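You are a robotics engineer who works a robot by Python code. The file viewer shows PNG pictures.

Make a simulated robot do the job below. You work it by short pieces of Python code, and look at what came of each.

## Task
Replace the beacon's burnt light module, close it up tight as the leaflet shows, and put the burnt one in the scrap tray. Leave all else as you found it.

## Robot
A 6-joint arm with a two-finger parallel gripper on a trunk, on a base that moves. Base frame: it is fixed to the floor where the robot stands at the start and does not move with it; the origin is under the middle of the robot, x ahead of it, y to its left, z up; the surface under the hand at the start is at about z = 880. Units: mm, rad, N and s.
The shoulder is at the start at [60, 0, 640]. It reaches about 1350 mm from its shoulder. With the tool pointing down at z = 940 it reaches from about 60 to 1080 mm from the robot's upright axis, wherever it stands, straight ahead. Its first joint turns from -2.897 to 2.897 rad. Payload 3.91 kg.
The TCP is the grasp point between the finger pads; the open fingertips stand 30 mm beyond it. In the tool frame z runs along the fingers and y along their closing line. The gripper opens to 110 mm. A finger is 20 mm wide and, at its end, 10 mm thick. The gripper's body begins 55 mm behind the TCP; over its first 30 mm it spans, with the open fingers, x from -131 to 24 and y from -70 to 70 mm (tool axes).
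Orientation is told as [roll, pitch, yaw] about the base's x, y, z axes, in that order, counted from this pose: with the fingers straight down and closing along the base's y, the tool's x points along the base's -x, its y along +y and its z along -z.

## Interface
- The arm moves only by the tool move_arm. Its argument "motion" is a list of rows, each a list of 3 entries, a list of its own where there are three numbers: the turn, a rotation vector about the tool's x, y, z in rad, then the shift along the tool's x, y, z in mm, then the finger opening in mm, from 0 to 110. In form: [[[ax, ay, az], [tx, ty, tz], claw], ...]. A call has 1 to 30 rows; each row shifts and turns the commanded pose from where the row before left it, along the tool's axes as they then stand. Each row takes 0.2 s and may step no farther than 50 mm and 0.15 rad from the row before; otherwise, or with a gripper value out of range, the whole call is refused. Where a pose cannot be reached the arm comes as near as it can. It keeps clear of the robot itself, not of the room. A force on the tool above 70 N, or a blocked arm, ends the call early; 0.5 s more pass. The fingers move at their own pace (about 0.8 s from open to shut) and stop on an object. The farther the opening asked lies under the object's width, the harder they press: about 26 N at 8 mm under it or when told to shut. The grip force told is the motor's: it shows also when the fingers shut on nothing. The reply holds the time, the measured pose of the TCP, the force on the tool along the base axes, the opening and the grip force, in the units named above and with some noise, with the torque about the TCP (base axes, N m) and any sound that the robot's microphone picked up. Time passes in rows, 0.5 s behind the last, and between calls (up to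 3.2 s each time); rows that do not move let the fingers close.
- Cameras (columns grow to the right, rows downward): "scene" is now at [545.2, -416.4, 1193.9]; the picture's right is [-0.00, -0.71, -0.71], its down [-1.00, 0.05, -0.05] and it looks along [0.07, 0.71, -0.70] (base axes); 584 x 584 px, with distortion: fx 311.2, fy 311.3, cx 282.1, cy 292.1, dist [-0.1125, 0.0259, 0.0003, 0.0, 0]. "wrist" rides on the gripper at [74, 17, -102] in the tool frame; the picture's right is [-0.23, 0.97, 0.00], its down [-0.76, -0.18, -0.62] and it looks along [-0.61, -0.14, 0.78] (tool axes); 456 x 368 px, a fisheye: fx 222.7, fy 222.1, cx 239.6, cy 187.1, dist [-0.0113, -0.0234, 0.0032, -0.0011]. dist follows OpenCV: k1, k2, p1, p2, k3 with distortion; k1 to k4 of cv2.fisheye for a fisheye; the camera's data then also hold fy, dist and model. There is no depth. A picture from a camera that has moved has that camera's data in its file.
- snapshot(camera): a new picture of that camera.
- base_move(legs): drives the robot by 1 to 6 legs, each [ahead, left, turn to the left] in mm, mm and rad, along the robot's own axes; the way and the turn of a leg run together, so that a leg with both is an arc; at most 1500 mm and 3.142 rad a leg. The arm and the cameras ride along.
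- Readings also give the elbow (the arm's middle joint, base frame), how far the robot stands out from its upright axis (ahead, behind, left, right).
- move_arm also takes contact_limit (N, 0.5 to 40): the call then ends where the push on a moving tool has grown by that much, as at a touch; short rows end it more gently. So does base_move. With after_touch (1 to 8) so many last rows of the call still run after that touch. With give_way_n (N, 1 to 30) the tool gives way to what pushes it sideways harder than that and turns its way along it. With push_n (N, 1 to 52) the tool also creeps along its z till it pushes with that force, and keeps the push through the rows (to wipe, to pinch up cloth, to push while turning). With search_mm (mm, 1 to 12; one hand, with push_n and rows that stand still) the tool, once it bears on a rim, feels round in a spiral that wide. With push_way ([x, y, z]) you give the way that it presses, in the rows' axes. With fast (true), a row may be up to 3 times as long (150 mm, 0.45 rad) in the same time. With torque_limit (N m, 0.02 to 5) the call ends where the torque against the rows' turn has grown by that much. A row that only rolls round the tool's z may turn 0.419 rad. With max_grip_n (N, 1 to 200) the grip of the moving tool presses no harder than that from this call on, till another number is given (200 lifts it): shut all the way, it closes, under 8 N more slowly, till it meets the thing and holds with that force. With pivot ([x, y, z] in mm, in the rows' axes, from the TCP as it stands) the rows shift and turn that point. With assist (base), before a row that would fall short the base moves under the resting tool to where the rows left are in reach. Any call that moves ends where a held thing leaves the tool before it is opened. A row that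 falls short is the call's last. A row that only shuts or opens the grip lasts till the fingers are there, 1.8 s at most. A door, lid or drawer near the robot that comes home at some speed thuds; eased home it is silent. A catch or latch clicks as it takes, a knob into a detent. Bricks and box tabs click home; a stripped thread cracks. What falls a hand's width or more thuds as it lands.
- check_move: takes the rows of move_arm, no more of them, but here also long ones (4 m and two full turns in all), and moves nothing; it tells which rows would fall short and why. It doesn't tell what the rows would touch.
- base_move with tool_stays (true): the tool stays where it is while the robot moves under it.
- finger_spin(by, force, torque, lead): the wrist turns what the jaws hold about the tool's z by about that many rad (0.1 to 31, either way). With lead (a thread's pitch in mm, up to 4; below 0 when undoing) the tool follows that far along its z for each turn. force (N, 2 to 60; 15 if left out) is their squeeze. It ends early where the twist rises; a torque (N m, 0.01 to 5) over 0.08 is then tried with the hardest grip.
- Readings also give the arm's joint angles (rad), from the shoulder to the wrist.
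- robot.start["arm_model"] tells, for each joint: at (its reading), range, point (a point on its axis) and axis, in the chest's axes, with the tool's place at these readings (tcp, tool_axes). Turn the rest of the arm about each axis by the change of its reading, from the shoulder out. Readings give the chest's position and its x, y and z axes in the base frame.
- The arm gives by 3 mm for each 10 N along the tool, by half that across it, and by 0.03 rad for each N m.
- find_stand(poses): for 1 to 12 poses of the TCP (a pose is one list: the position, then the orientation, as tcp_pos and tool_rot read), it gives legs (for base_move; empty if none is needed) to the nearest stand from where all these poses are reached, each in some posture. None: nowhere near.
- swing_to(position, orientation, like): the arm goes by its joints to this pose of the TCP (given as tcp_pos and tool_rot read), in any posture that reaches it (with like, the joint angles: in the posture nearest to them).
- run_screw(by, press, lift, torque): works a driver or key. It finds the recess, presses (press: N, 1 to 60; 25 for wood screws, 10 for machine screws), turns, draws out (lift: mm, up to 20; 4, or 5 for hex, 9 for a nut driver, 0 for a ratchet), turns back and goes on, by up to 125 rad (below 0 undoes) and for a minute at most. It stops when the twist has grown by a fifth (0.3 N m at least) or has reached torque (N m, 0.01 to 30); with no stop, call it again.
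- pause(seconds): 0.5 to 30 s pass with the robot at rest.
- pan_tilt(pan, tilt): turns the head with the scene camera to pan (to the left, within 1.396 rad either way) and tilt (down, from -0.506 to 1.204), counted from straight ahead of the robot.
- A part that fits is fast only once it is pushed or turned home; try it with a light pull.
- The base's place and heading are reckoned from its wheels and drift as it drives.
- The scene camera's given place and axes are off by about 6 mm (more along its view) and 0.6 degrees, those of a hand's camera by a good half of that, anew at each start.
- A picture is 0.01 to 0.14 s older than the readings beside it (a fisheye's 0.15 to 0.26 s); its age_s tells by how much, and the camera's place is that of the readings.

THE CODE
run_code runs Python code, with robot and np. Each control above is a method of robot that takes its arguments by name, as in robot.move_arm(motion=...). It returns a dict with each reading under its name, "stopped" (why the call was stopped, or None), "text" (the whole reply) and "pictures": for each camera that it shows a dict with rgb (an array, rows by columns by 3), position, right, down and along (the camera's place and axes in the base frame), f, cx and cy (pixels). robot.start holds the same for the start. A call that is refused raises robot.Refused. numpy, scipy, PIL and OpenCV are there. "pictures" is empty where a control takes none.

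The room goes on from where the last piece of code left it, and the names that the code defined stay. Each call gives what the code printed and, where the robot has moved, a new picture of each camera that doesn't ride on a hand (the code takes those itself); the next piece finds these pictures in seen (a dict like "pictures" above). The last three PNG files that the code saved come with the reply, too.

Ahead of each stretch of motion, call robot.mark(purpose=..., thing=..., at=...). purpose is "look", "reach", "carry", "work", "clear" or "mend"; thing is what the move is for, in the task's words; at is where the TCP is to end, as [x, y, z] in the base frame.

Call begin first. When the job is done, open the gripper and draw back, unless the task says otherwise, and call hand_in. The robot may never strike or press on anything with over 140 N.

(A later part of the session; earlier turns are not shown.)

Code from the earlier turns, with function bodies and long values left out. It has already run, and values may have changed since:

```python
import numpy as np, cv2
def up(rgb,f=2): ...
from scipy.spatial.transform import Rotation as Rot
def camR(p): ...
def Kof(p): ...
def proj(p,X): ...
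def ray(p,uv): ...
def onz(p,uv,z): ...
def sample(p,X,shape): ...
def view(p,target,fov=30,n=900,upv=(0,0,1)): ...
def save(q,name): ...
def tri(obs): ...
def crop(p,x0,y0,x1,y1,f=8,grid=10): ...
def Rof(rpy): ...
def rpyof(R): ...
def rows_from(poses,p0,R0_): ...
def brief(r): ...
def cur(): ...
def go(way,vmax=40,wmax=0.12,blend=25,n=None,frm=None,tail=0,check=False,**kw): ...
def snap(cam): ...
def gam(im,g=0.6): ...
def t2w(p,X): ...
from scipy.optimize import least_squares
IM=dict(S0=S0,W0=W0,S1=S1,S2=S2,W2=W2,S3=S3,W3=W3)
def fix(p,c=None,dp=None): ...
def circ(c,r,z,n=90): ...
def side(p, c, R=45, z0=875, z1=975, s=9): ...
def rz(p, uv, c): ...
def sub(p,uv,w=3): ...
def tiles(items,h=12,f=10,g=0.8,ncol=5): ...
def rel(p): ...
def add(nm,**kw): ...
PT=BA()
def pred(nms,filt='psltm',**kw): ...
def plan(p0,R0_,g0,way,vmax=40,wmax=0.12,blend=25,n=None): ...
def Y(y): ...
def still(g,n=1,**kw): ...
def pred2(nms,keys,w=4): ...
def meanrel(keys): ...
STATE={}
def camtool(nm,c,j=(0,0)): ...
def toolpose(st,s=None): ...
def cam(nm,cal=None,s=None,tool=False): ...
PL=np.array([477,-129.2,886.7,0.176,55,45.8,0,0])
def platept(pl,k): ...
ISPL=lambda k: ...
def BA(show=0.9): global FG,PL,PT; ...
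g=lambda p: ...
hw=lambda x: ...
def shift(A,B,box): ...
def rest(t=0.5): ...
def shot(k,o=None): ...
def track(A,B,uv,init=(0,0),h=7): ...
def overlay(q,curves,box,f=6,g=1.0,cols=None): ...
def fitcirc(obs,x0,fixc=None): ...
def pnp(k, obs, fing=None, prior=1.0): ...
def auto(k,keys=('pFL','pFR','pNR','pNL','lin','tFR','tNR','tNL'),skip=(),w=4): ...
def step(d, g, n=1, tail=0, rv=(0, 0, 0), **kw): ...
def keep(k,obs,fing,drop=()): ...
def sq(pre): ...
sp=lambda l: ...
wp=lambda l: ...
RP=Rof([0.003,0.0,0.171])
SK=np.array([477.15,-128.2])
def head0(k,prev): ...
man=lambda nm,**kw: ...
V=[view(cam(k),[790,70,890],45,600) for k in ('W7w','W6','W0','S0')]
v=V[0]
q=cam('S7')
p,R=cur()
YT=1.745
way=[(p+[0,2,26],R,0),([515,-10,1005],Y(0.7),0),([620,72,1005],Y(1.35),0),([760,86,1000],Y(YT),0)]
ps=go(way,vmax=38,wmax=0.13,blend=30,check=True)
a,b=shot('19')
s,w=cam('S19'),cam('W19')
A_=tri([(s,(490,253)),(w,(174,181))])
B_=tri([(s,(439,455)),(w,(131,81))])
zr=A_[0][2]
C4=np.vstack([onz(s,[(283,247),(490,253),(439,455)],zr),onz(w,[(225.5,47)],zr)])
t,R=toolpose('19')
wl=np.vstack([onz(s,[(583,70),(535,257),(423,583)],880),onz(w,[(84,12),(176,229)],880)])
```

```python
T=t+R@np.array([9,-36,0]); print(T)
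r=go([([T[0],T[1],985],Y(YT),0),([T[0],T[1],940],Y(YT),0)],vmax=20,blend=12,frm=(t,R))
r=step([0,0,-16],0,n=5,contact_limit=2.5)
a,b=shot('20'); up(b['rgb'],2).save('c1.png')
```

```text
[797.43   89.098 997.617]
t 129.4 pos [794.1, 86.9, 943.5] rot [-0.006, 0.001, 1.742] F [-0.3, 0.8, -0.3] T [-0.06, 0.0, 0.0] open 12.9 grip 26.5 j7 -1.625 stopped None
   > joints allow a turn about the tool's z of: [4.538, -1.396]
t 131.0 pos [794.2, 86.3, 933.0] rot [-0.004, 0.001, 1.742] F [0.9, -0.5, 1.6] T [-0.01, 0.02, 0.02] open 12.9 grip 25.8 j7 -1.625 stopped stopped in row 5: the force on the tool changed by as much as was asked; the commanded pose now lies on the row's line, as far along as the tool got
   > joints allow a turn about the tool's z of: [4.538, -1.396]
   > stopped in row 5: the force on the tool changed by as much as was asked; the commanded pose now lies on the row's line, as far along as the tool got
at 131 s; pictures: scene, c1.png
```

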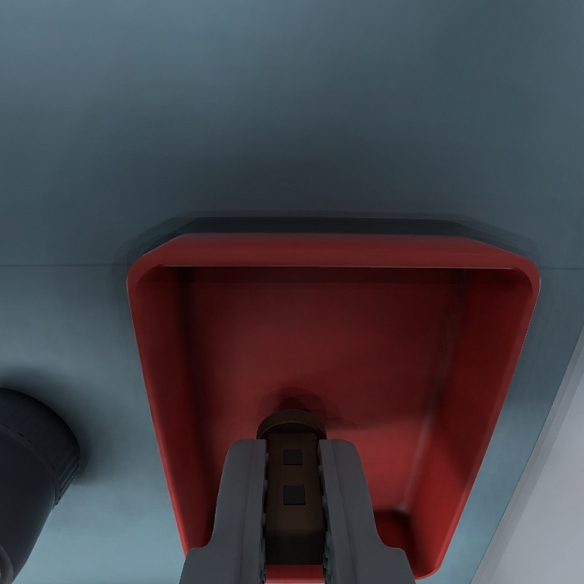

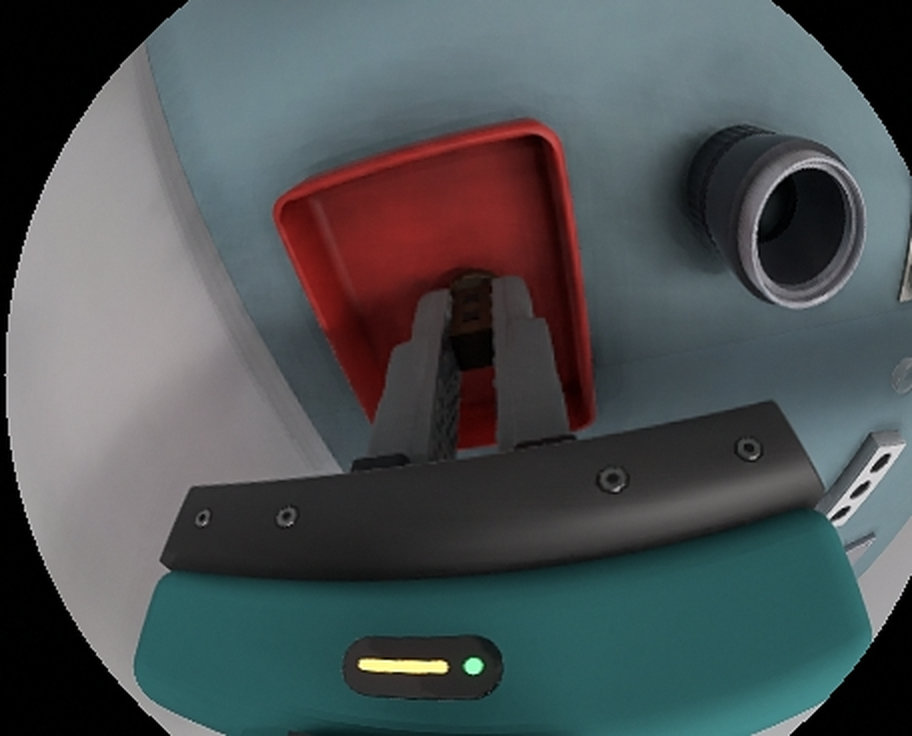

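```python
p,R=cur()
robot.mark(purpose='clear',thing='burnt light module',at=(p+[0,0,60]).tolist())
still(32,n=2)
a,b=shot('21'); save(a,'c0.png')
robot.mark(purpose='reach',thing='new light module',at=[556.3,5.9,970])
way=[(p+[-2,0,62],R,32),([700,80,1002],Y(1.55),32),([605,42,998],Y(0.8),32),([556.3,5.9,985],Rof([0.003,0,0.2]),32),([556.3,5.9,970],RP,32)]
r=go(way,vmax=36,wmax=0.13,blend=22,tail=2)
a,b=shot('22'); head0('22','18'); up(b['rgb'],2.5).save('c1.png'); save(gam(crop(a,215,280,375,480,6),0.9),'c2.png')
```

```text
t 131.8 pos [794.1, 86.6, 932.5] rot [-0.004, 0.001, 1.742] F [-0.6, -0.4, -0.3] T [0.0, 0.02, 0.0] open 32.1 grip 0.1 j7 -1.625 stopped None
   > mean force: [0.26, -0.17, 0.2]
   > joints allow a turn about the tool's z of: [4.538, -1.396]
t 136.0 pos [558.2, 4.9, 970.7] rot [0.002, 0.001, 0.17] F [-0.2, 0.2, 0.2] T [-0.01, 0.0, -0.02] open 32.1 grip 0.1 j7 -0.161 stopped None
   > mean force: [-0.5, 0.1, 0.07]
   > joints allow a turn about the tool's z of: [3.142, -2.793]
at 136 s; pictures: scene, c0.png, c1.png, c2.png
```

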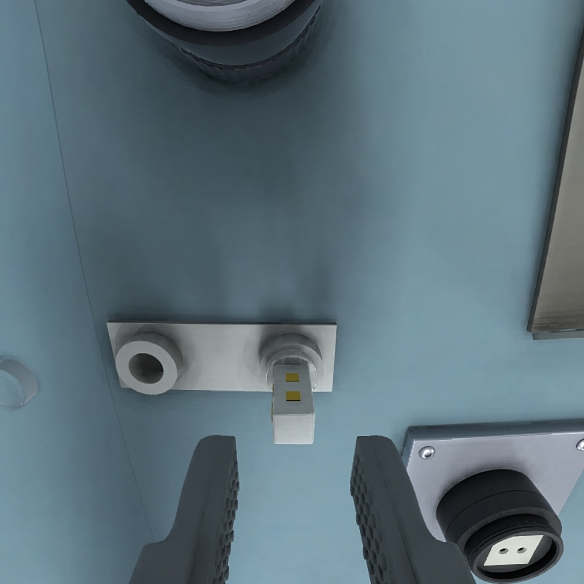

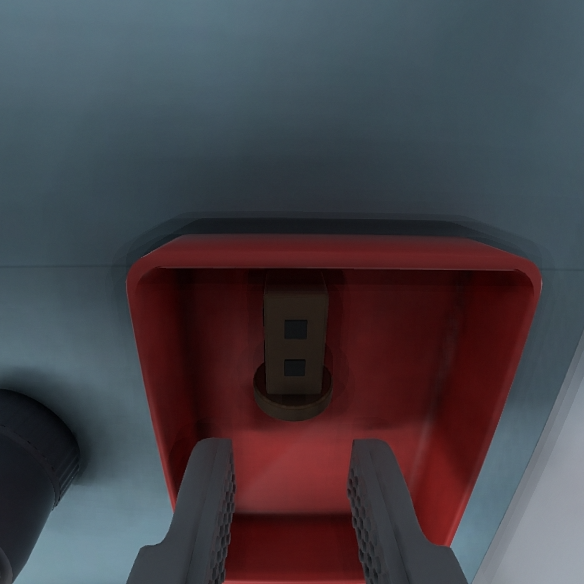

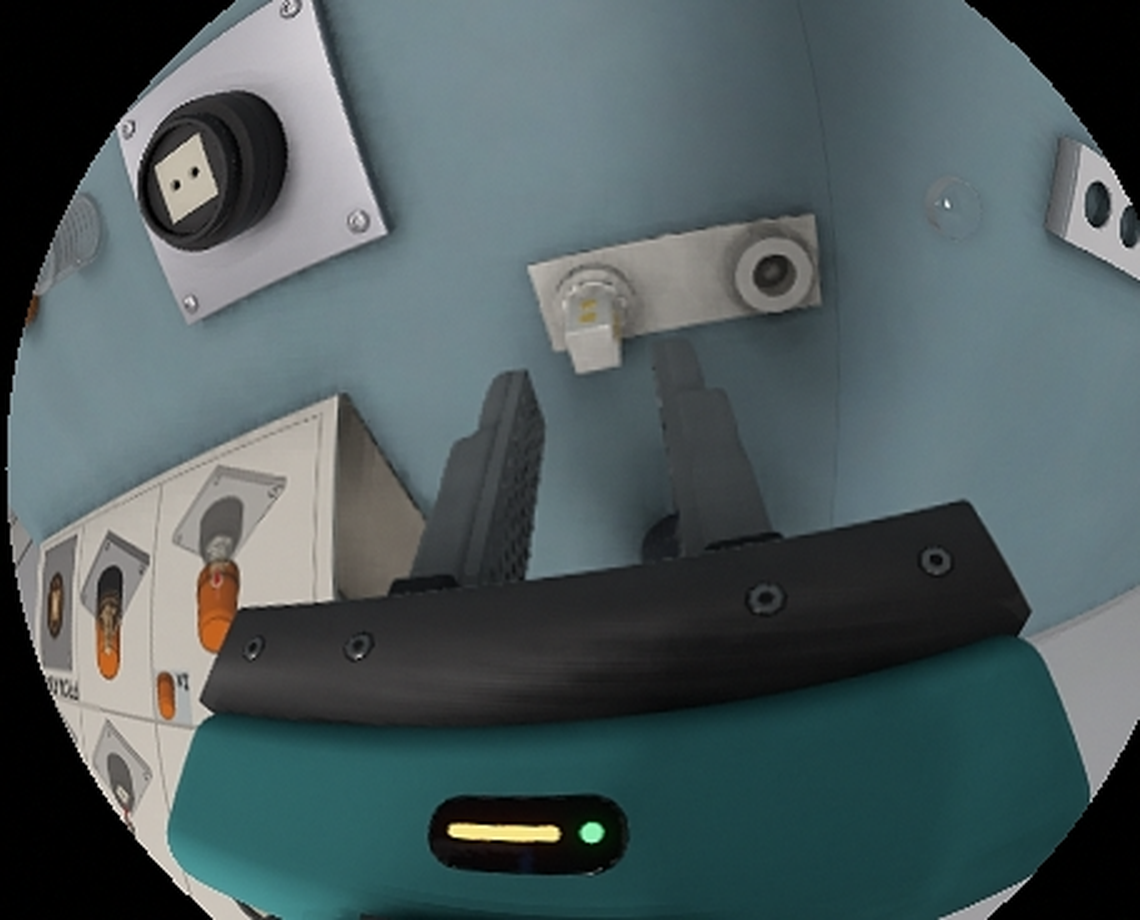

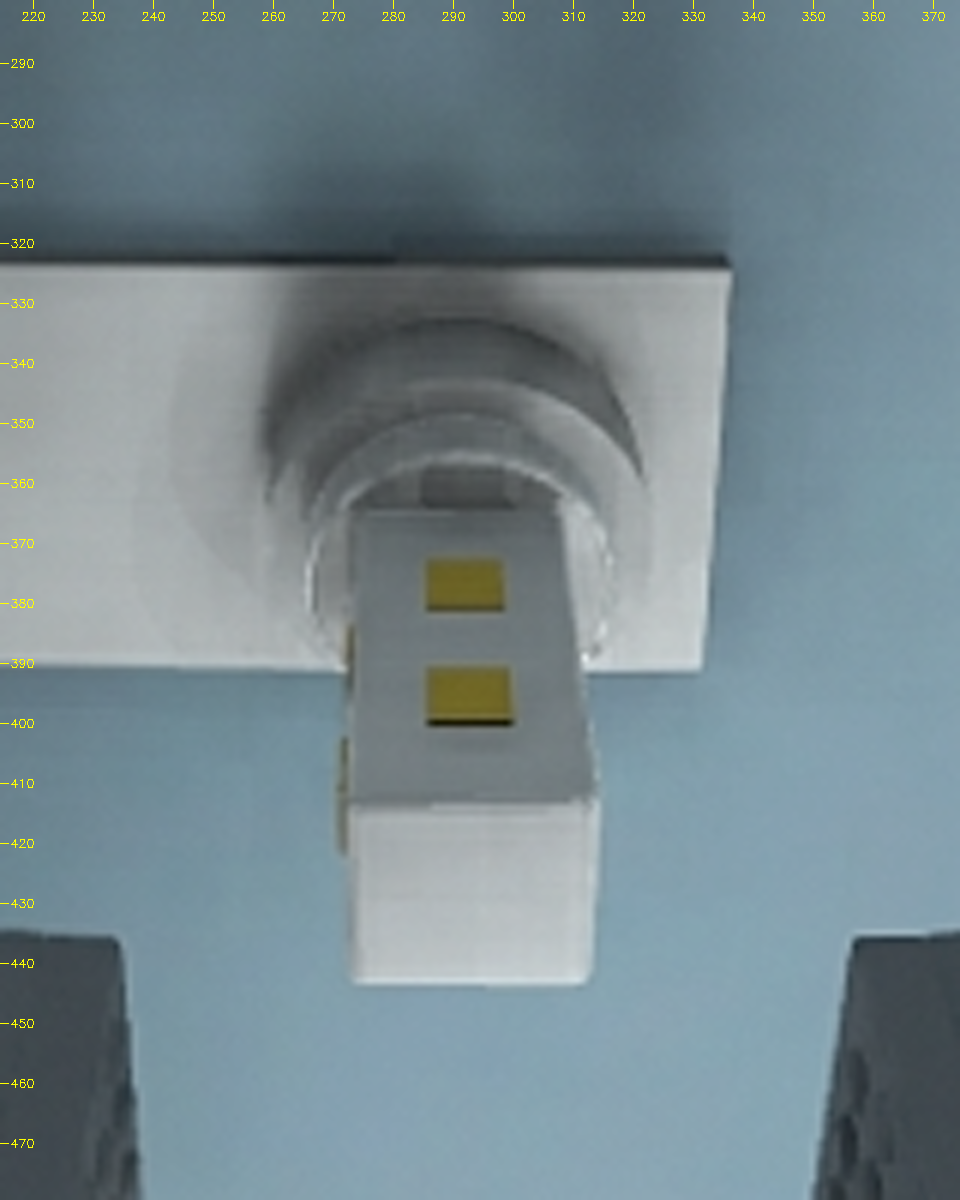

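```python
obs,fing,im=auto('22',keys=('pFL','pFR','tFR','tNR','tNL','kFL','kFR','kNL','kNR'),w=3); save(im,'c2.png')
save(gam(crop(b,200,90,280,165,12),0.9),'c1.png')
```

```text
1 S22 pFL [1.9 1.5]; 2 S22 tFR [2.2 2.6]; 3 S22 tNR [2.2 2.3]; 4 S22 tNL [1.9 1.2]; 5 S22 kFR [0. 0.]; 6 S22 kNL [2.9 2.6]; 7 S22 kNR [0. 0.]; 8 W22 pFL [-1.2 -1.8]; 9 W22 pFR [-0.9 -1.4]; 10 W22 tFR [ 0. -0.]; 11 W22 tNR [-2.3 -1.1]; 12 W22 tNL [-2.6 -1.2]; 13 W22 kFL [-0.7 -1.7]; 14 W22 kFR [-0.6 -1.7]; 15 W22 kNL [-0.5 -0.6]; 16 W22 kNR [-0.  -1.1]; 17 fing [1.3 0.8]; 18 fing [0.2 0.4];
at 136 s; pictures: c2.png, c1.png
```

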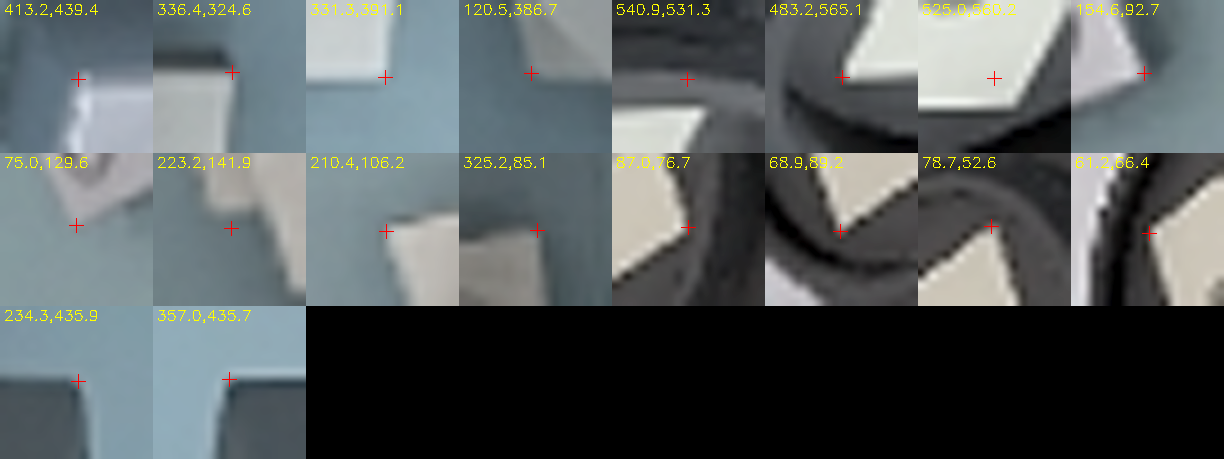

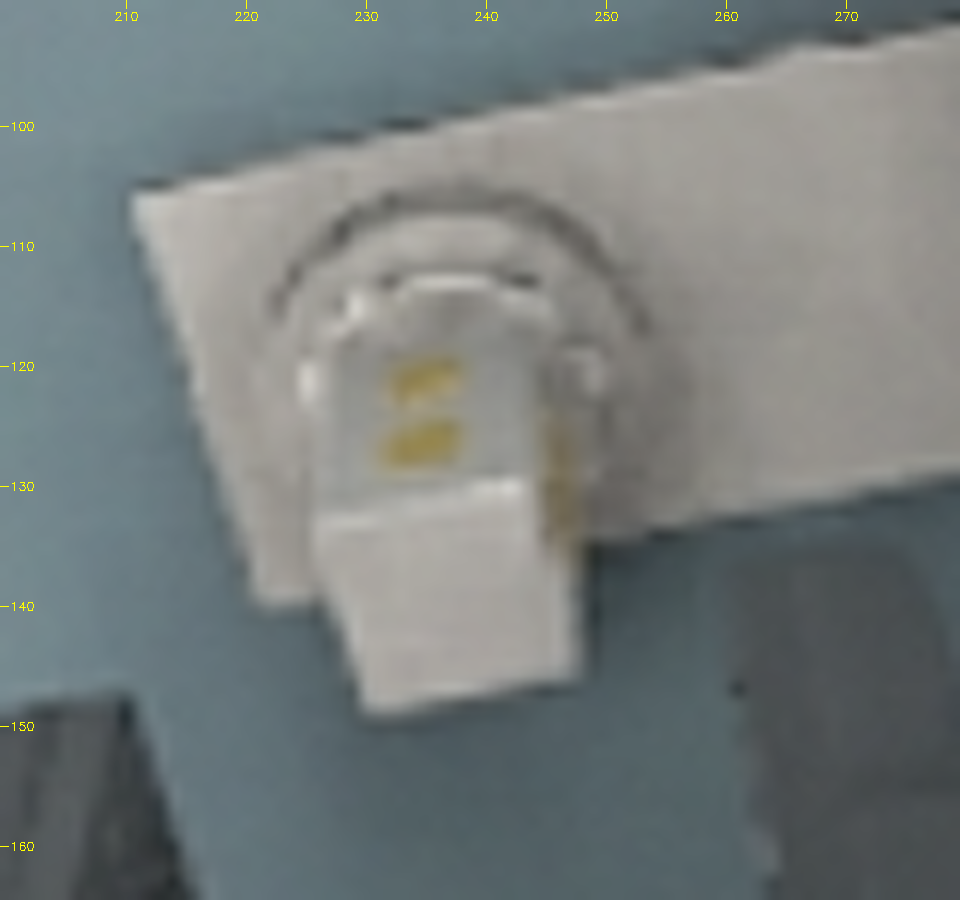

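```python
o22=[o for i,o in enumerate(obs,1) if i not in (5,7,10)]+man('S22',kFR=sub(a,(543,534.3),3),kNR=sub(a,(527.5,566.3),3))+man('W22',tFR=(220.7,140.2))
t,R=pnp('22',o22,fing,prior=2)
s,w=cam('S22'),cam('W22')
ms=dict(FL=(272.7,414.2),FR=(314.3,413.3),NR=(312.7,443.7),NL=(273.0,443.5)); mw=dict(NR=(225.2,132.5),NL=(243.9,129.5),FL=(248.0,146.0),FR=(229.8,149.3))
for k in ms: PT['n'+k],e=tri([(s,ms[k]),(w,mw[k])]); print(k,PT['n'+k],e)
print(sq('n'), R.T@(sq('n')[0]-t))
# the same for the burnt one, from its picture before the grip
t15,R15=toolpose('15'); print(R15.T@(sq('b')[0]-t15))
```

```text
state 22 pose [558.59   5.96 971.45] [0.0023, -0.0075, 0.1728] head [-3.9  0.9] res [-0.2, 0.8, 0.5, -0.1, 0.1, -0.1, 1.7, 0.3, -1.3, 0.2, -0.0, 0.6, -0.1, 0.3, 0.9, -0.2, 1.2, -0.0, -0.4, 0.8, -0.5, 0.8, -0.6, -0.3, -1.0, 0.3, -0.5, -0.4, -0.3, -0.2, 1.1, 0.3, 0.1, -0.1, 0.2, 0.3]
FL [561.215  13.446 926.022] [array([0.7, 0.1]), array([ 0.3, -0. ])]
FR [563.512  -0.193 925.43 ] [array([1. , 0.1]), array([ 0.4, -0.1])]
NR [549.579  -2.578 924.915] [array([0.5, 0.1]), array([ 0.2, -0.1])]
NL [547.781  11.118 925.483] [array([0.8, 0.1]), array([ 0.4, -0.1])]
(array([555.52,   5.45, 925.46]), np.float64(0.1705), np.float64(0.1487), np.float64(13.9), np.float64(13.8)) [ 3.458 -0.083 45.965]
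[-0.395 -1.411 41.452]
at 136 s; pictures: none, as the robot has not moved
```

```python
robot.mark(purpose='reach',thing='new light module',at=[555.6,5.5,932.2])
RP2=Rof([0.003,-0.002,0.171])
r=go([([555.7,5.5,956],RP2,32),([555.7,5.5,932.2],RP2,32)],vmax=14,blend=8,frm=(t,R),tail=2)
a,b=shot('23'); head0('23','22')
save(gam(crop(a,215,370,375,580,5),0.9),'c0.png'); save(gam(crop(b,200,115,280,190,12),0.9),'c1.png')
```

```text
t 137.6 pos [554.0, 2.3, 930.5] rot [0.004, 0.011, 0.173] F [0.1, 0.3, -0.2] T [0.0, -0.02, 0.04] open 32.1 grip 0.1 j7 -0.164 stopped None
   > mean force: [0.01, -0.22, -0.27]
   > joints allow a turn about the tool's z of: [3.142, -2.793]
at 138 s; pictures: scene, c0.png, c1.png
```

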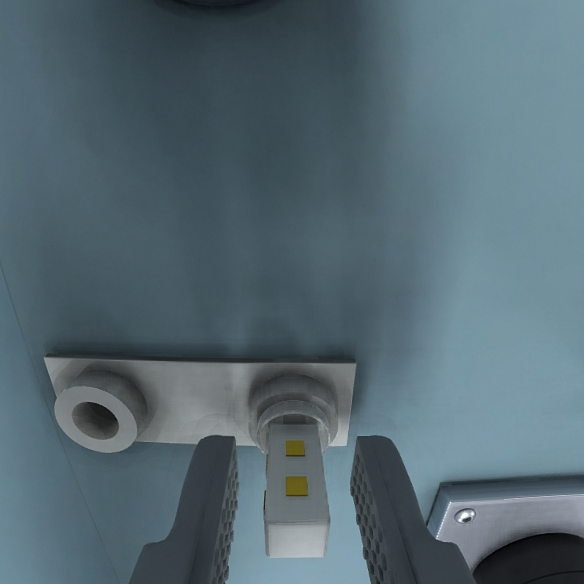

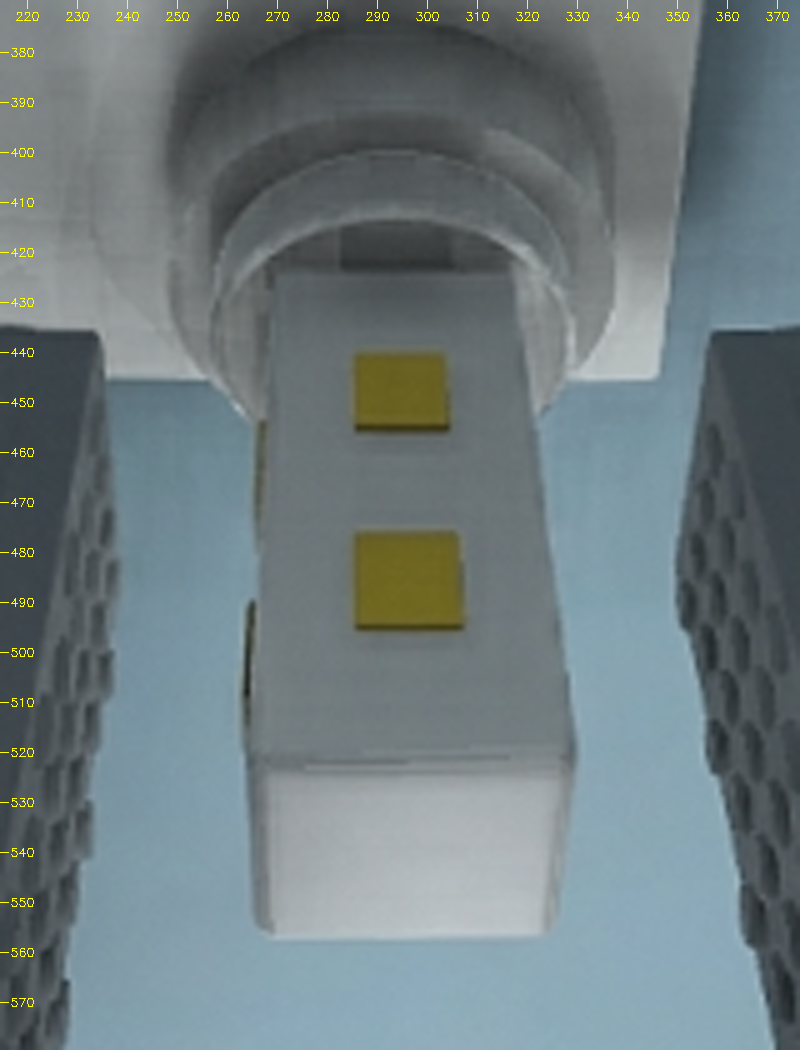

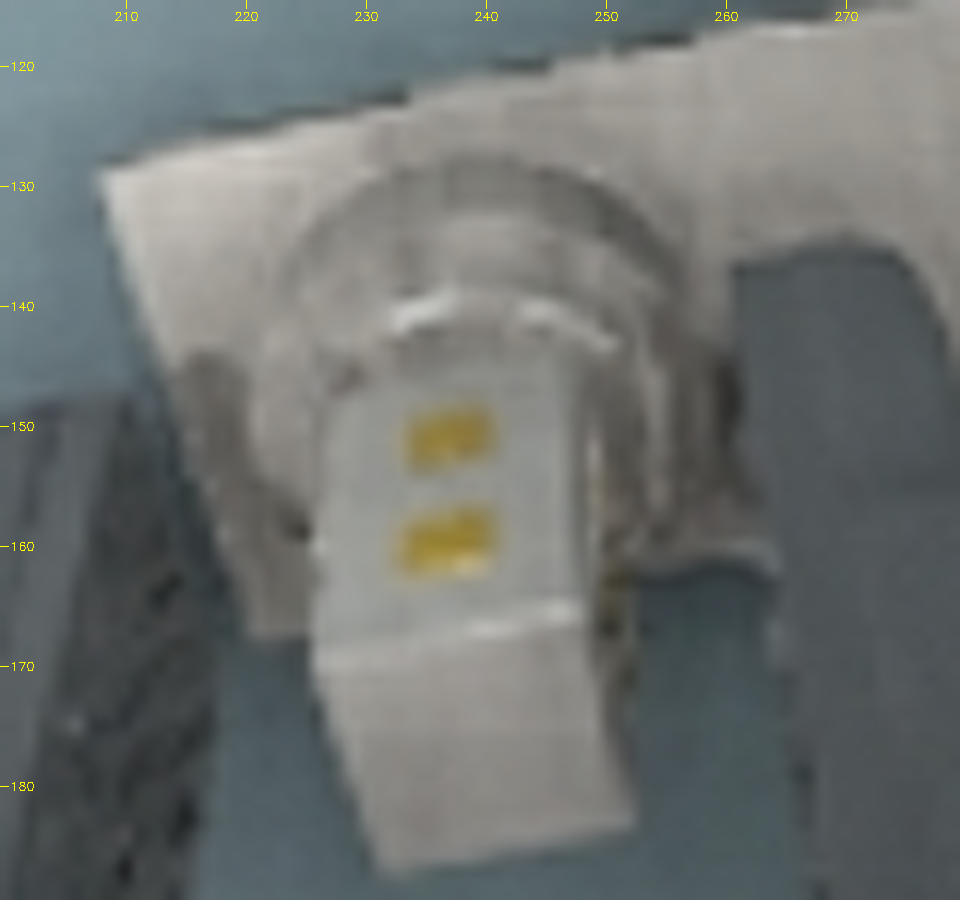

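```python
still(0,n=2,max_grip_n=26)
a,b=shot('24'); head0('24','22')
o24=man('S24',tFR=sub(a,(355.5,362.5),3),tNR=sub(a,(346,445.5),3))+man('W24',tNR=sub(b,(207.5,129.5),3))
p,R=cur()
robot.mark(purpose='carry',thing='new light module',at=[477.2,-128.2,974])
p=np.array([553.8,4.9,932.0])
way=[(p+[0,0,30],R,0),([545,-10,986],R,0),([478,-127,988],RP,0),([475.5,-128.5,975],RP,0)]
r=go(way,vmax=26,blend=12,frm=(p,R),tail=2)
a,b=shot('25'); head0('25','22')
save(gam(crop(a,200,310,400,540,5),0.8),'c0.png'); save(gam(crop(b,195,100,285,200,10),0.8),'c1.png')
```

```text
t 138.3 pos [553.9, 2.1, 930.3] rot [0.004, 0.013, 0.173] F [0.1, 0.4, 0.0] T [0.01, -0.02, 0.02] open 13.1 grip 25.6 j7 -0.164 stopped None
   > mean force: [-0.01, 0.04, 0.09]
   > joints allow a turn about the tool's z of: [3.142, -2.793]
t 141.0 pos [476.5, -126.6, 973.3] rot [0.004, 0.001, 0.169] F [-1.0, -0.3, -0.3] T [0.04, 0.03, -0.01] open 13.1 grip 25.6 j7 -0.471 stopped None
   > mean force: [0.06, 0.08, -0.17]
   > joints allow a turn about the tool's z of: [3.491, -2.443]
at 141 s; pictures: scene, c0.png, c1.png
```

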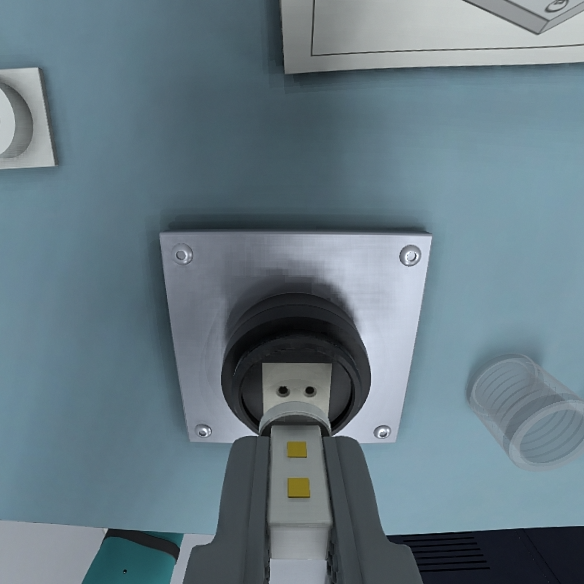

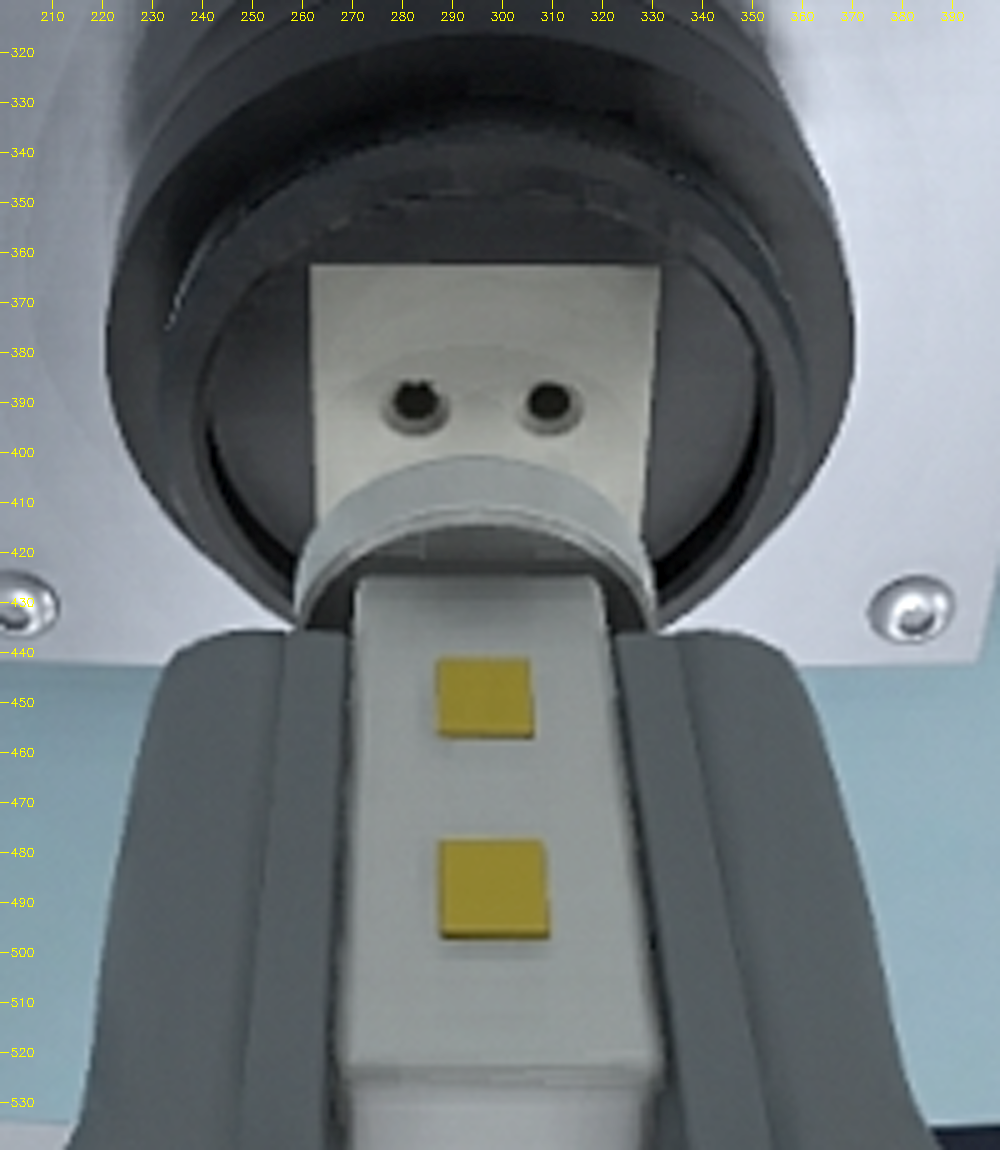

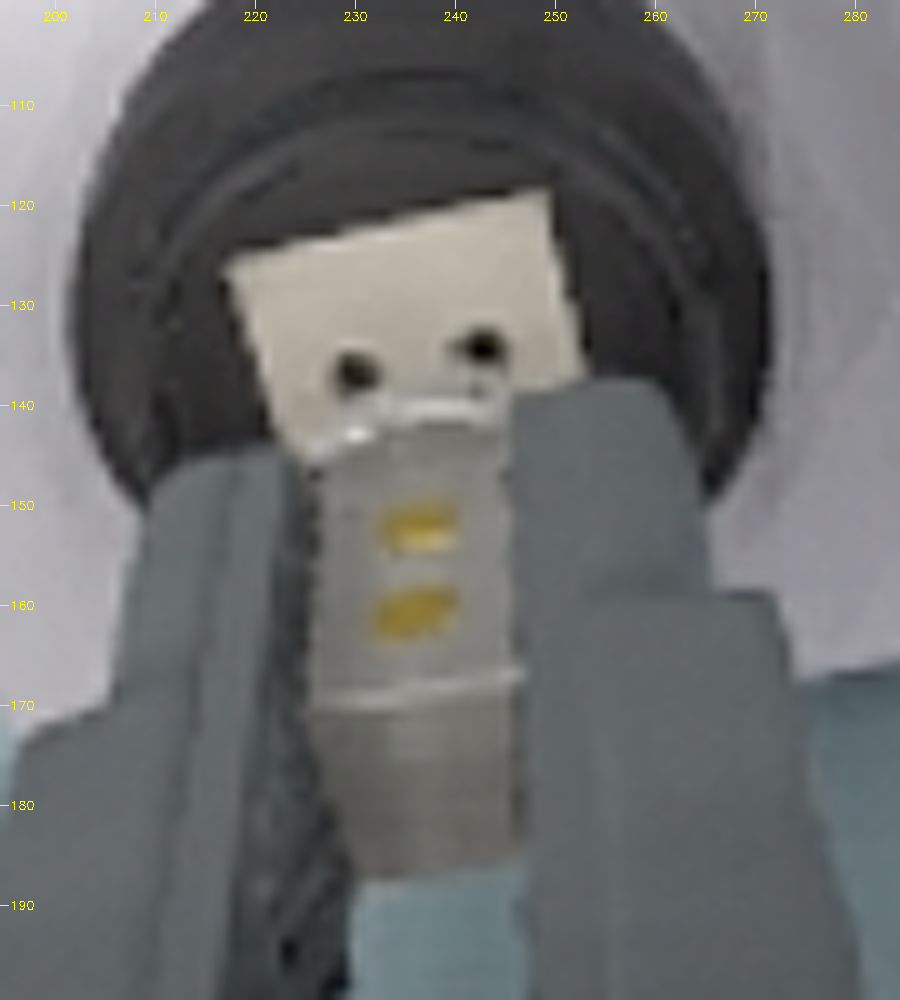

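```python
a,b=IM['S25'],IM['W25']
fl=track(IM['S18'],a,(250,437),(0,0),4); fr=track(IM['S18'],a,(340,437),(0,0),4); print(fl,fr,shift(IM['S18'],a,(180,540,260,580)),shift(IM['S18'],a,(335,540,420,580)))
o25=man('S25',kFL=sub(a,(261.5,362.3)),kFR=sub(a,(331.3,362.5)),pFR=sub(a,(431.5,236)),pNR=sub(a,(395.3,441.5)),pNL=sub(a,(190,441)),lin=sub(a,(312.5,54.5)))+man('W25',kNR=sub(b,(216.6,125.8),3),kNL=sub(b,(248.8,118),3))
PT['hL']=np.r_[sq('k')[0][:2]+5.03*np.array([-np.sin(.171),np.cos(.171)]),913.7]; PT['hR']=np.r_[sq('k')[0][:2]-5.03*np.array([-np.sin(.171),np.cos(.171)]),913.7]
ob,fi,im=auto('25',keys=('pNR','pNL','tFR','tNL'),skip=[('S','pNR'),('S','pNL')]); save(im,'c2.png')
t,R=pnp('25',o25+ob,[('S25',-1,1,(268.3+fl[0]-250,435.5+fl[1]-437)),('S25',-1,-1,(321.7+fr[0]-340,435.7+fr[1]-437))],prior=2)
print('holes',onz(cam('S25'),[(282.5,390.8),(309.5,390.8)],913.7),PT['hL'],PT['hR'])
sp=lambda l:np.array(l,float)/5+[200,310]-0.5
wp=lambda l:np.array(l,float)/10+[195,100]-0.5
Sb=sp([(436,686),(528,686),(531,756),(437,756),(439,862),(541,862),(545,954),(440,954),(480,599),(500,1090)]); Sn=sp([(436,659),(529,659),(534,733),(437,733),(439,840),(543,840),(549,932),(440,932),(480,576),(500,1066)])
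Wb=wp([(408,492),(403,578),(400,657)]); Wn=wp([(420,529),(415,614),(410,689)])
t16,R16=toolpose('16'); Rpl=Rot.from_euler('xyz',[PL[6],PL[7],PL[3]]).as_matrix()
ob_=R16.T@(np.r_[SK,913.7]-t16); ob_[1]=0; Rb=R16.T@Rpl; print(ob_,Rb.round(3))
def onplane(q,uv,x):
    o=Rb.T@(q['position']-ob_); d=ray(q,uv)@Rb; return o+d*((x-o[0])/d[:,0])[:,None]
MS=onplane(cam('S18',tool=True),Sb,np.array([7.5]*8+[7,7])); MW=onplane(cam('W18',tool=True),Wb,np.array([-7.5,-7.5,-7])); print(MS.round(1),MW.round(1))
def res(v):
    Rn=Rot.from_rotvec([0,v[3],v[4]]).as_matrix()@Rb
    return np.r_[(proj(cam('S25',tool=True),v[:3]+MS@Rn.T)-Sn).ravel()/.3,(proj(cam('W25',tool=True),v[:3]+MW@Rn.T)-Wn).ravel()/.3,v[3]/.02,v[4]/.005]
o=least_squares(res,np.r_[ob_,0,0]); print(o.x,np.sqrt(np.diag(np.linalg.inv(o.jac.T@o.jac))),(o.fun*.3).round(1))
on_=o.x[:3]; Rn=Rot.from_rotvec([0,o.x[3],o.x[4]]).as_matrix()@Rb
print('pins mid, world',t+R@(on_+Rn@[0,0,-9]),'module rpy',Rot.from_matrix(R@Rn).as_euler('xyz'),'target',SK)
print('pin along x would show at',proj(cam('S25',tool=True),on_+Rn@[6.2,0,-8]),'along y',proj(cam('S25',tool=True),[on_+Rn@[1.2,5,-9],on_+Rn@[1.2,-5,-9]]))
```

```text
(np.float64(236.0052991529214), np.float64(443.0329170597109)) (np.float64(340.44507056696807), np.float64(437.0408096378595)) (array([0.07, 0.07], dtype=float32), 0.999) (array([0.09, 0.19], dtype=float32), 0.987)
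1 S25 tFR [ 0.9 -0.3]; 2 W25 pNR [0.8 0.1]; 3 W25 pNL [-0.6 -0.1]; 4 W25 tFR [ 0.1 -0.8]; 5 W25 tNL [-0.6 -0. ]; 6 fing [ 1.9 -0.2]; 7 fing [-2.6 -0. ]; 
state 25 pose [ 476.25 -126.8   974.68] [0.0104, 0.0043, 0.1707] head [ 1.8 -0.7] res [-0.6, 0.0, 0.1, -0.3, -0.1, -0.1, -0.1, 0.0, -0.5, 0.1, 0.3, 0.1, -0.9, -0.2, -0.4, -0.1, -0.4, 0.3, -0.5, 0.2, -0.1, 0.7, -1.0, 0.5, -0.8, -0.3, 6.4, -3.3, 0.7, 1.3]
holes [[ 476.799 -123.184  913.7  ]
 [ 478.599 -133.172  913.7  ]] [ 476.424 -123.163  913.7  ] [ 478.136 -133.077  913.7  ]
[-0.062  0.    40.533] [[-1.     0.006  0.003]
 [ 0.006  1.     0.001]
 [-0.003  0.002 -1.   ]]
[[ 7.5  2.2 12.5]
 [ 7.5 -2.8 12.5]
 [ 7.5 -2.7 17.2]
 [ 7.5  2.2 17.1]
 [ 7.5  2.1 23.4]
 [ 7.5 -2.8 23.5]
 [ 7.5 -2.7 28.3]
 [ 7.5  2.1 28.3]
 [ 7.  -0.4  5.5]
 [ 7.  -0.4 34.3]] [[-7.5  0.  16.2]
 [-7.5 -0.1 27. ]
 [-7.  -0.2 35. ]]
[-2.828 -0.463 40.444 -0.009  0.014] [0.115 0.035 0.068 0.004 0.004] [-0.2  0.4 -0.1  0.5 -0.4 -0.2 -0.1 -0.3 -0.  -0.4 -0.1 -0.2 -0.4 -0.1  0.1 -0.2 -0.2 -0.4  0.4  0.6 -0.8 -0.1 -0.8  0.  -0.6  0.4 -0.1  0.8]
pins mid, world [ 478.921 -126.3    925.218] module rpy [ 0.009 -0.007  0.163] target [ 477.15 -128.2 ]
pin along x would show at [[292.696 396.04 ]] along y [[277.519 405.7  ]
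 [307.006 405.918]]
at 141 s; pictures: c2.png
```

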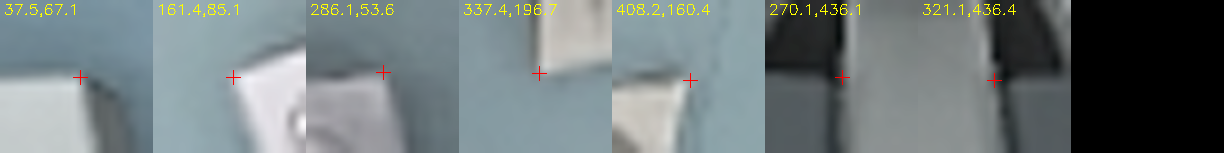

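```python
t,R=pnp('25',o25+ob,[('S25',-1,1,(268.4,435.6)),('S25',-1,-1,(321.8,435.8))],prior=2)
print('holes',onz(cam('S25'),[(282.5,390.8),(309.5,390.8)],913.7),PT['hL'],PT['hR'])
o=least_squares(res,np.r_[ob_,0,0]); print(o.x,(o.fun*.3).round(1))
on_=o.x[:3]; Rn=Rot.from_rotvec([0,o.x[3],o.x[4]]).as_matrix()@Rb
print('pins mid, world',t+R@(on_+Rn@[0,0,-9]),'module rpy',Rot.from_matrix(R@Rn).as_euler('xyz'),'target',SK)
```

```text
state 25 pose [ 476.51 -127.18  974.4 ] [0.007, 0.0015, 0.17] head [-2.1  1.6] res [-0.4, -0.1, 0.5, -0.4, 0.2, -0.3, 0.2, 0.0, -0.3, 0.2, 0.4, -0.1, -0.3, -0.7, 0.3, -0.5, -0.3, 0.3, -0.0, -0.4, 0.8, 0.1, -0.3, 0.2, -0.0, -0.5, -0.2, 0.3, -0.1, 0.2]
holes [[ 476.759 -123.087  913.7  ]
 [ 478.555 -133.069  913.7  ]] [ 476.424 -123.163  913.7  ] [ 478.136 -133.077  913.7  ]
[-2.49   0.021 40.141 -0.004  0.003] [-0.   0.5  0.1  0.5 -0.3 -0.2 -0.  -0.3  0.  -0.3 -0.  -0.3 -0.4 -0.1  0.  -0.1  0.1 -0.3  0.3  0.6 -0.3 -0.3 -0.2 -0.1  0.   0.4 -0.1  0.2]
pins mid, world [ 478.89  -126.417  925.257] module rpy [ 0.006 -0.005  0.173] target [ 477.15 -128.2 ]
at 141 s; pictures: none, as the robot has not moved
```

```python
r=step([-1.75,-1.8,-8.5],0,n=3,tail=2)
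a,b=shot('26'); head0('26','25')
def sock(k,extra=()):
    a,b=IM['S'+k],IM['W'+k]
    d1=shift(IM['S25'],a,(180,540,260,580))[0]; d2=shift(IM['S25'],a,(335,540,420,580))[0]; d=(d1+d2)/2
    fing=[('S'+k,-1,1,(268.4+d[0],435.6+d[1])),('S'+k,-1,-1,(321.8+d[0],435.8+d[1]))]; print('finger shift',d1,d2)
    ob,fi,im=auto(k,keys=('pFR','pNR','pNL','lin','kFL','kFR','kNL','kNR','tNL'),skip=[('S','pNR'),('S','pNL'),('S','kNL'),('S','kNR'),('W','kFL'),('W','kFR'),('W','pFR')],w=5)
    pnp(k,ob,fing,prior=2)
    ob,fi,im=auto(k,keys=('pFR','pNR','pNL','lin','kFL','kFR','kNL','kNR','tNL'),skip=[('S','pNR'),('S','pNL'),('S','kNL'),('S','kNR'),('W','kFL'),('W','kFR'),('W','pFR')],w=4)
    t,R=pnp(k,ob,fing,prior=2); save(im,'c2.png')
    print('flange bottom',t+R@on_,'pins mid',t+R@(on_+Rn@[0,0,-9]),'module rpy',Rot.from_matrix(R@Rn).as_euler('xyz'),'target',SK); return t,R
t,R=sock('26')
save(gam(crop(a,200,310,400,540,5),0.8),'c0.png'); save(gam(crop(b,195,100,285,200,10),0.8),'c1.png')
```

```text
t 142.0 pos [475.5, -130.8, 966.1] rot [0.004, 0.001, 0.169] F [-0.3, -0.3, 0.3] T [0.01, -0.01, -0.02] open 13.1 grip 26.1 j7 -0.478 stopped None
   > mean force: [-0.4, -0.23, -0.55]
   > joints allow a turn about the tool's z of: [3.491, -2.443]
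Traceback (most recent call last):
  File "code49", line 13, in <module>
    t,R=sock('26')
        ~~~~^^^^^^
  File "code49", line 6, in sock
    d1=shift(IM['S25'],a,(180,540,260,580))[0]; d2=shift(IM['S25'],a,(335,540,420,580))[0]; d=(d1+d2)/2
                                                   ~~~~~^^^^^^^^^^^^^^^^^^^^^^^^^^^^^^^
  File "code25", line 7, in shift
    cc,W=cv2.findTransformECC(g(A)[y0:y1,x0:x1].copy(),g(B)[y0:y1,x0:x1].copy(),W,cv2.MOTION_TRANSLATION); return W[:,2].round(2),round(cc,3)
         ~~~~~~~~~~~~~~~~~~~~^^^^^^^^^^^^^^^^^^^^^^^^^^^^^^^^^^^^^^^^^^^^^^^^^^^^^^^^^^^^^^^^^^^^^^^^^^^^
cv2.error: OpenCV(4.12.0) /io/opencv/modules/video/src/ecc.cpp:589: error: (-7:Iterations do not converge) The algorithm stopped before its convergence. The correlation is going to be minimized. Images may be uncorrelated or non-overlapped in function 'findTransformECC'
at 142 s; pictures: scene
```

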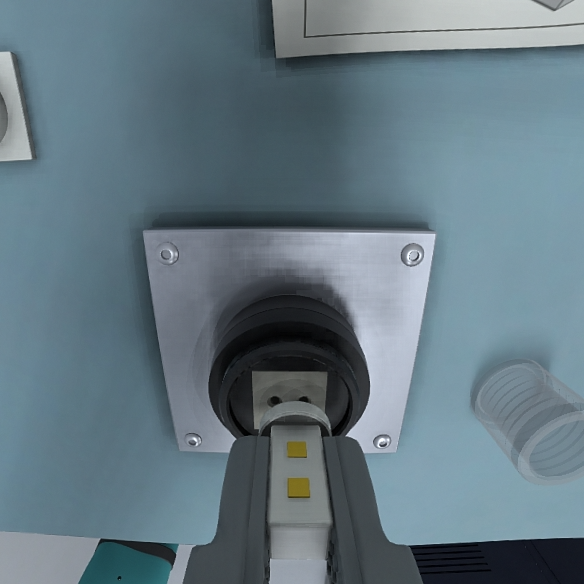

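```python
def sock(k,guess=None):
    a,b=IM['S'+k],IM['W'+k]
    d=shift(IM['S25'],a,(276,432,318,505))[0]
    fing=[('S'+k,-1,1,(268.4+d[0],435.6+d[1])),('S'+k,-1,-1,(321.8+d[0],435.8+d[1]))]; print('shift of module face',d, shift(IM['W25'],b,(228,146,245,168))[0])
    kw=dict(keys=('pFR','pNR','pNL','lin','kFL','kFR','kNL','kNR','tNL'),skip=[('S','pNR'),('S','pNL'),('S','kNL'),('S','kNR'),('W','kFL'),('W','kFR'),('W','pFR')])
    for w_ in (6,4):
        ob,fi,im=auto(k,w=w_,**kw); t,R=pnp(k,ob,fing,prior=2)
    save(im,'c2.png')
    print('flange bottom',t+R@on_,'pins mid',t+R@(on_+Rn@[0,0,-9]),'module rpy',Rot.from_matrix(R@Rn).as_euler('xyz'),'target',SK); return t,R
a,b=IM['S26'],IM['W26']
t,R=sock('26')
save(gam(crop(a,200,310,400,540,5),0.8),'c0.png'); save(gam(crop(b,195,100,285,200,10),0.8),'c1.png')
```

```text
shift of module face [-0.02  0.03] [-0.23  0.07]
1 S26 pFR [ 3.2 -1.5]; 2 S26 lin [ 3.3 -3. ]; 3 W26 pNR [-0.7  1.5]; 4 W26 pNL [-1.2  1. ]; 5 W26 kNL [-1.3  1.6]; 6 W26 kNR [-0.8  1.7]; 7 W26 tNL [-1.2  1.2]; 8 fing [3.  0.4]; 9 fing [-1.8  0.6]; 
state 26 pose [ 474.44 -130.06  965.72] [0.0049, -0.0008, 0.1697] head [-2.   1.7] res [0.1, -0.3, 0.2, -0.0, -0.2, -0.2, 0.3, 0.2, 0.3, -0.2, -0.2, -0.3, 0.5, -0.5, -0.3, 0.2, -0.1, 0.1]
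1 S26 pFR [-0.4  0.4]; 2 S26 lin [-0.3  0.3]; 3 W26 pNR [0.2 0.2]; 4 W26 pNL [-0.5 -0. ]; 5 W26 kNL [-0.6  0.1]; 6 W26 kNR [0.1 0. ]; 7 W26 tNL [-0.4  0.4]; 8 fing [3.  0.4]; 9 fing [-1.8  0.6]; 
state 26 pose [ 474.52 -129.95  965.85] [0.004, -0.0002, 0.1693] head [-1.9  1.6] res [0.1, -0.4, 0.2, 0.0, -0.1, -0.3, 0.4, -0.1, 0.5, -0.2, -0.2, -0.2, 0.5, -0.4, -0.3, 0.2, -0.1, 0.2]
flange bottom [ 476.952 -129.35   925.709] pins mid [ 477.009 -129.317  916.709] module rpy [ 0.002 -0.007  0.172] target [ 477.15 -128.2 ]
at 142 s; pictures: c2.png, c0.png, c1.png
```

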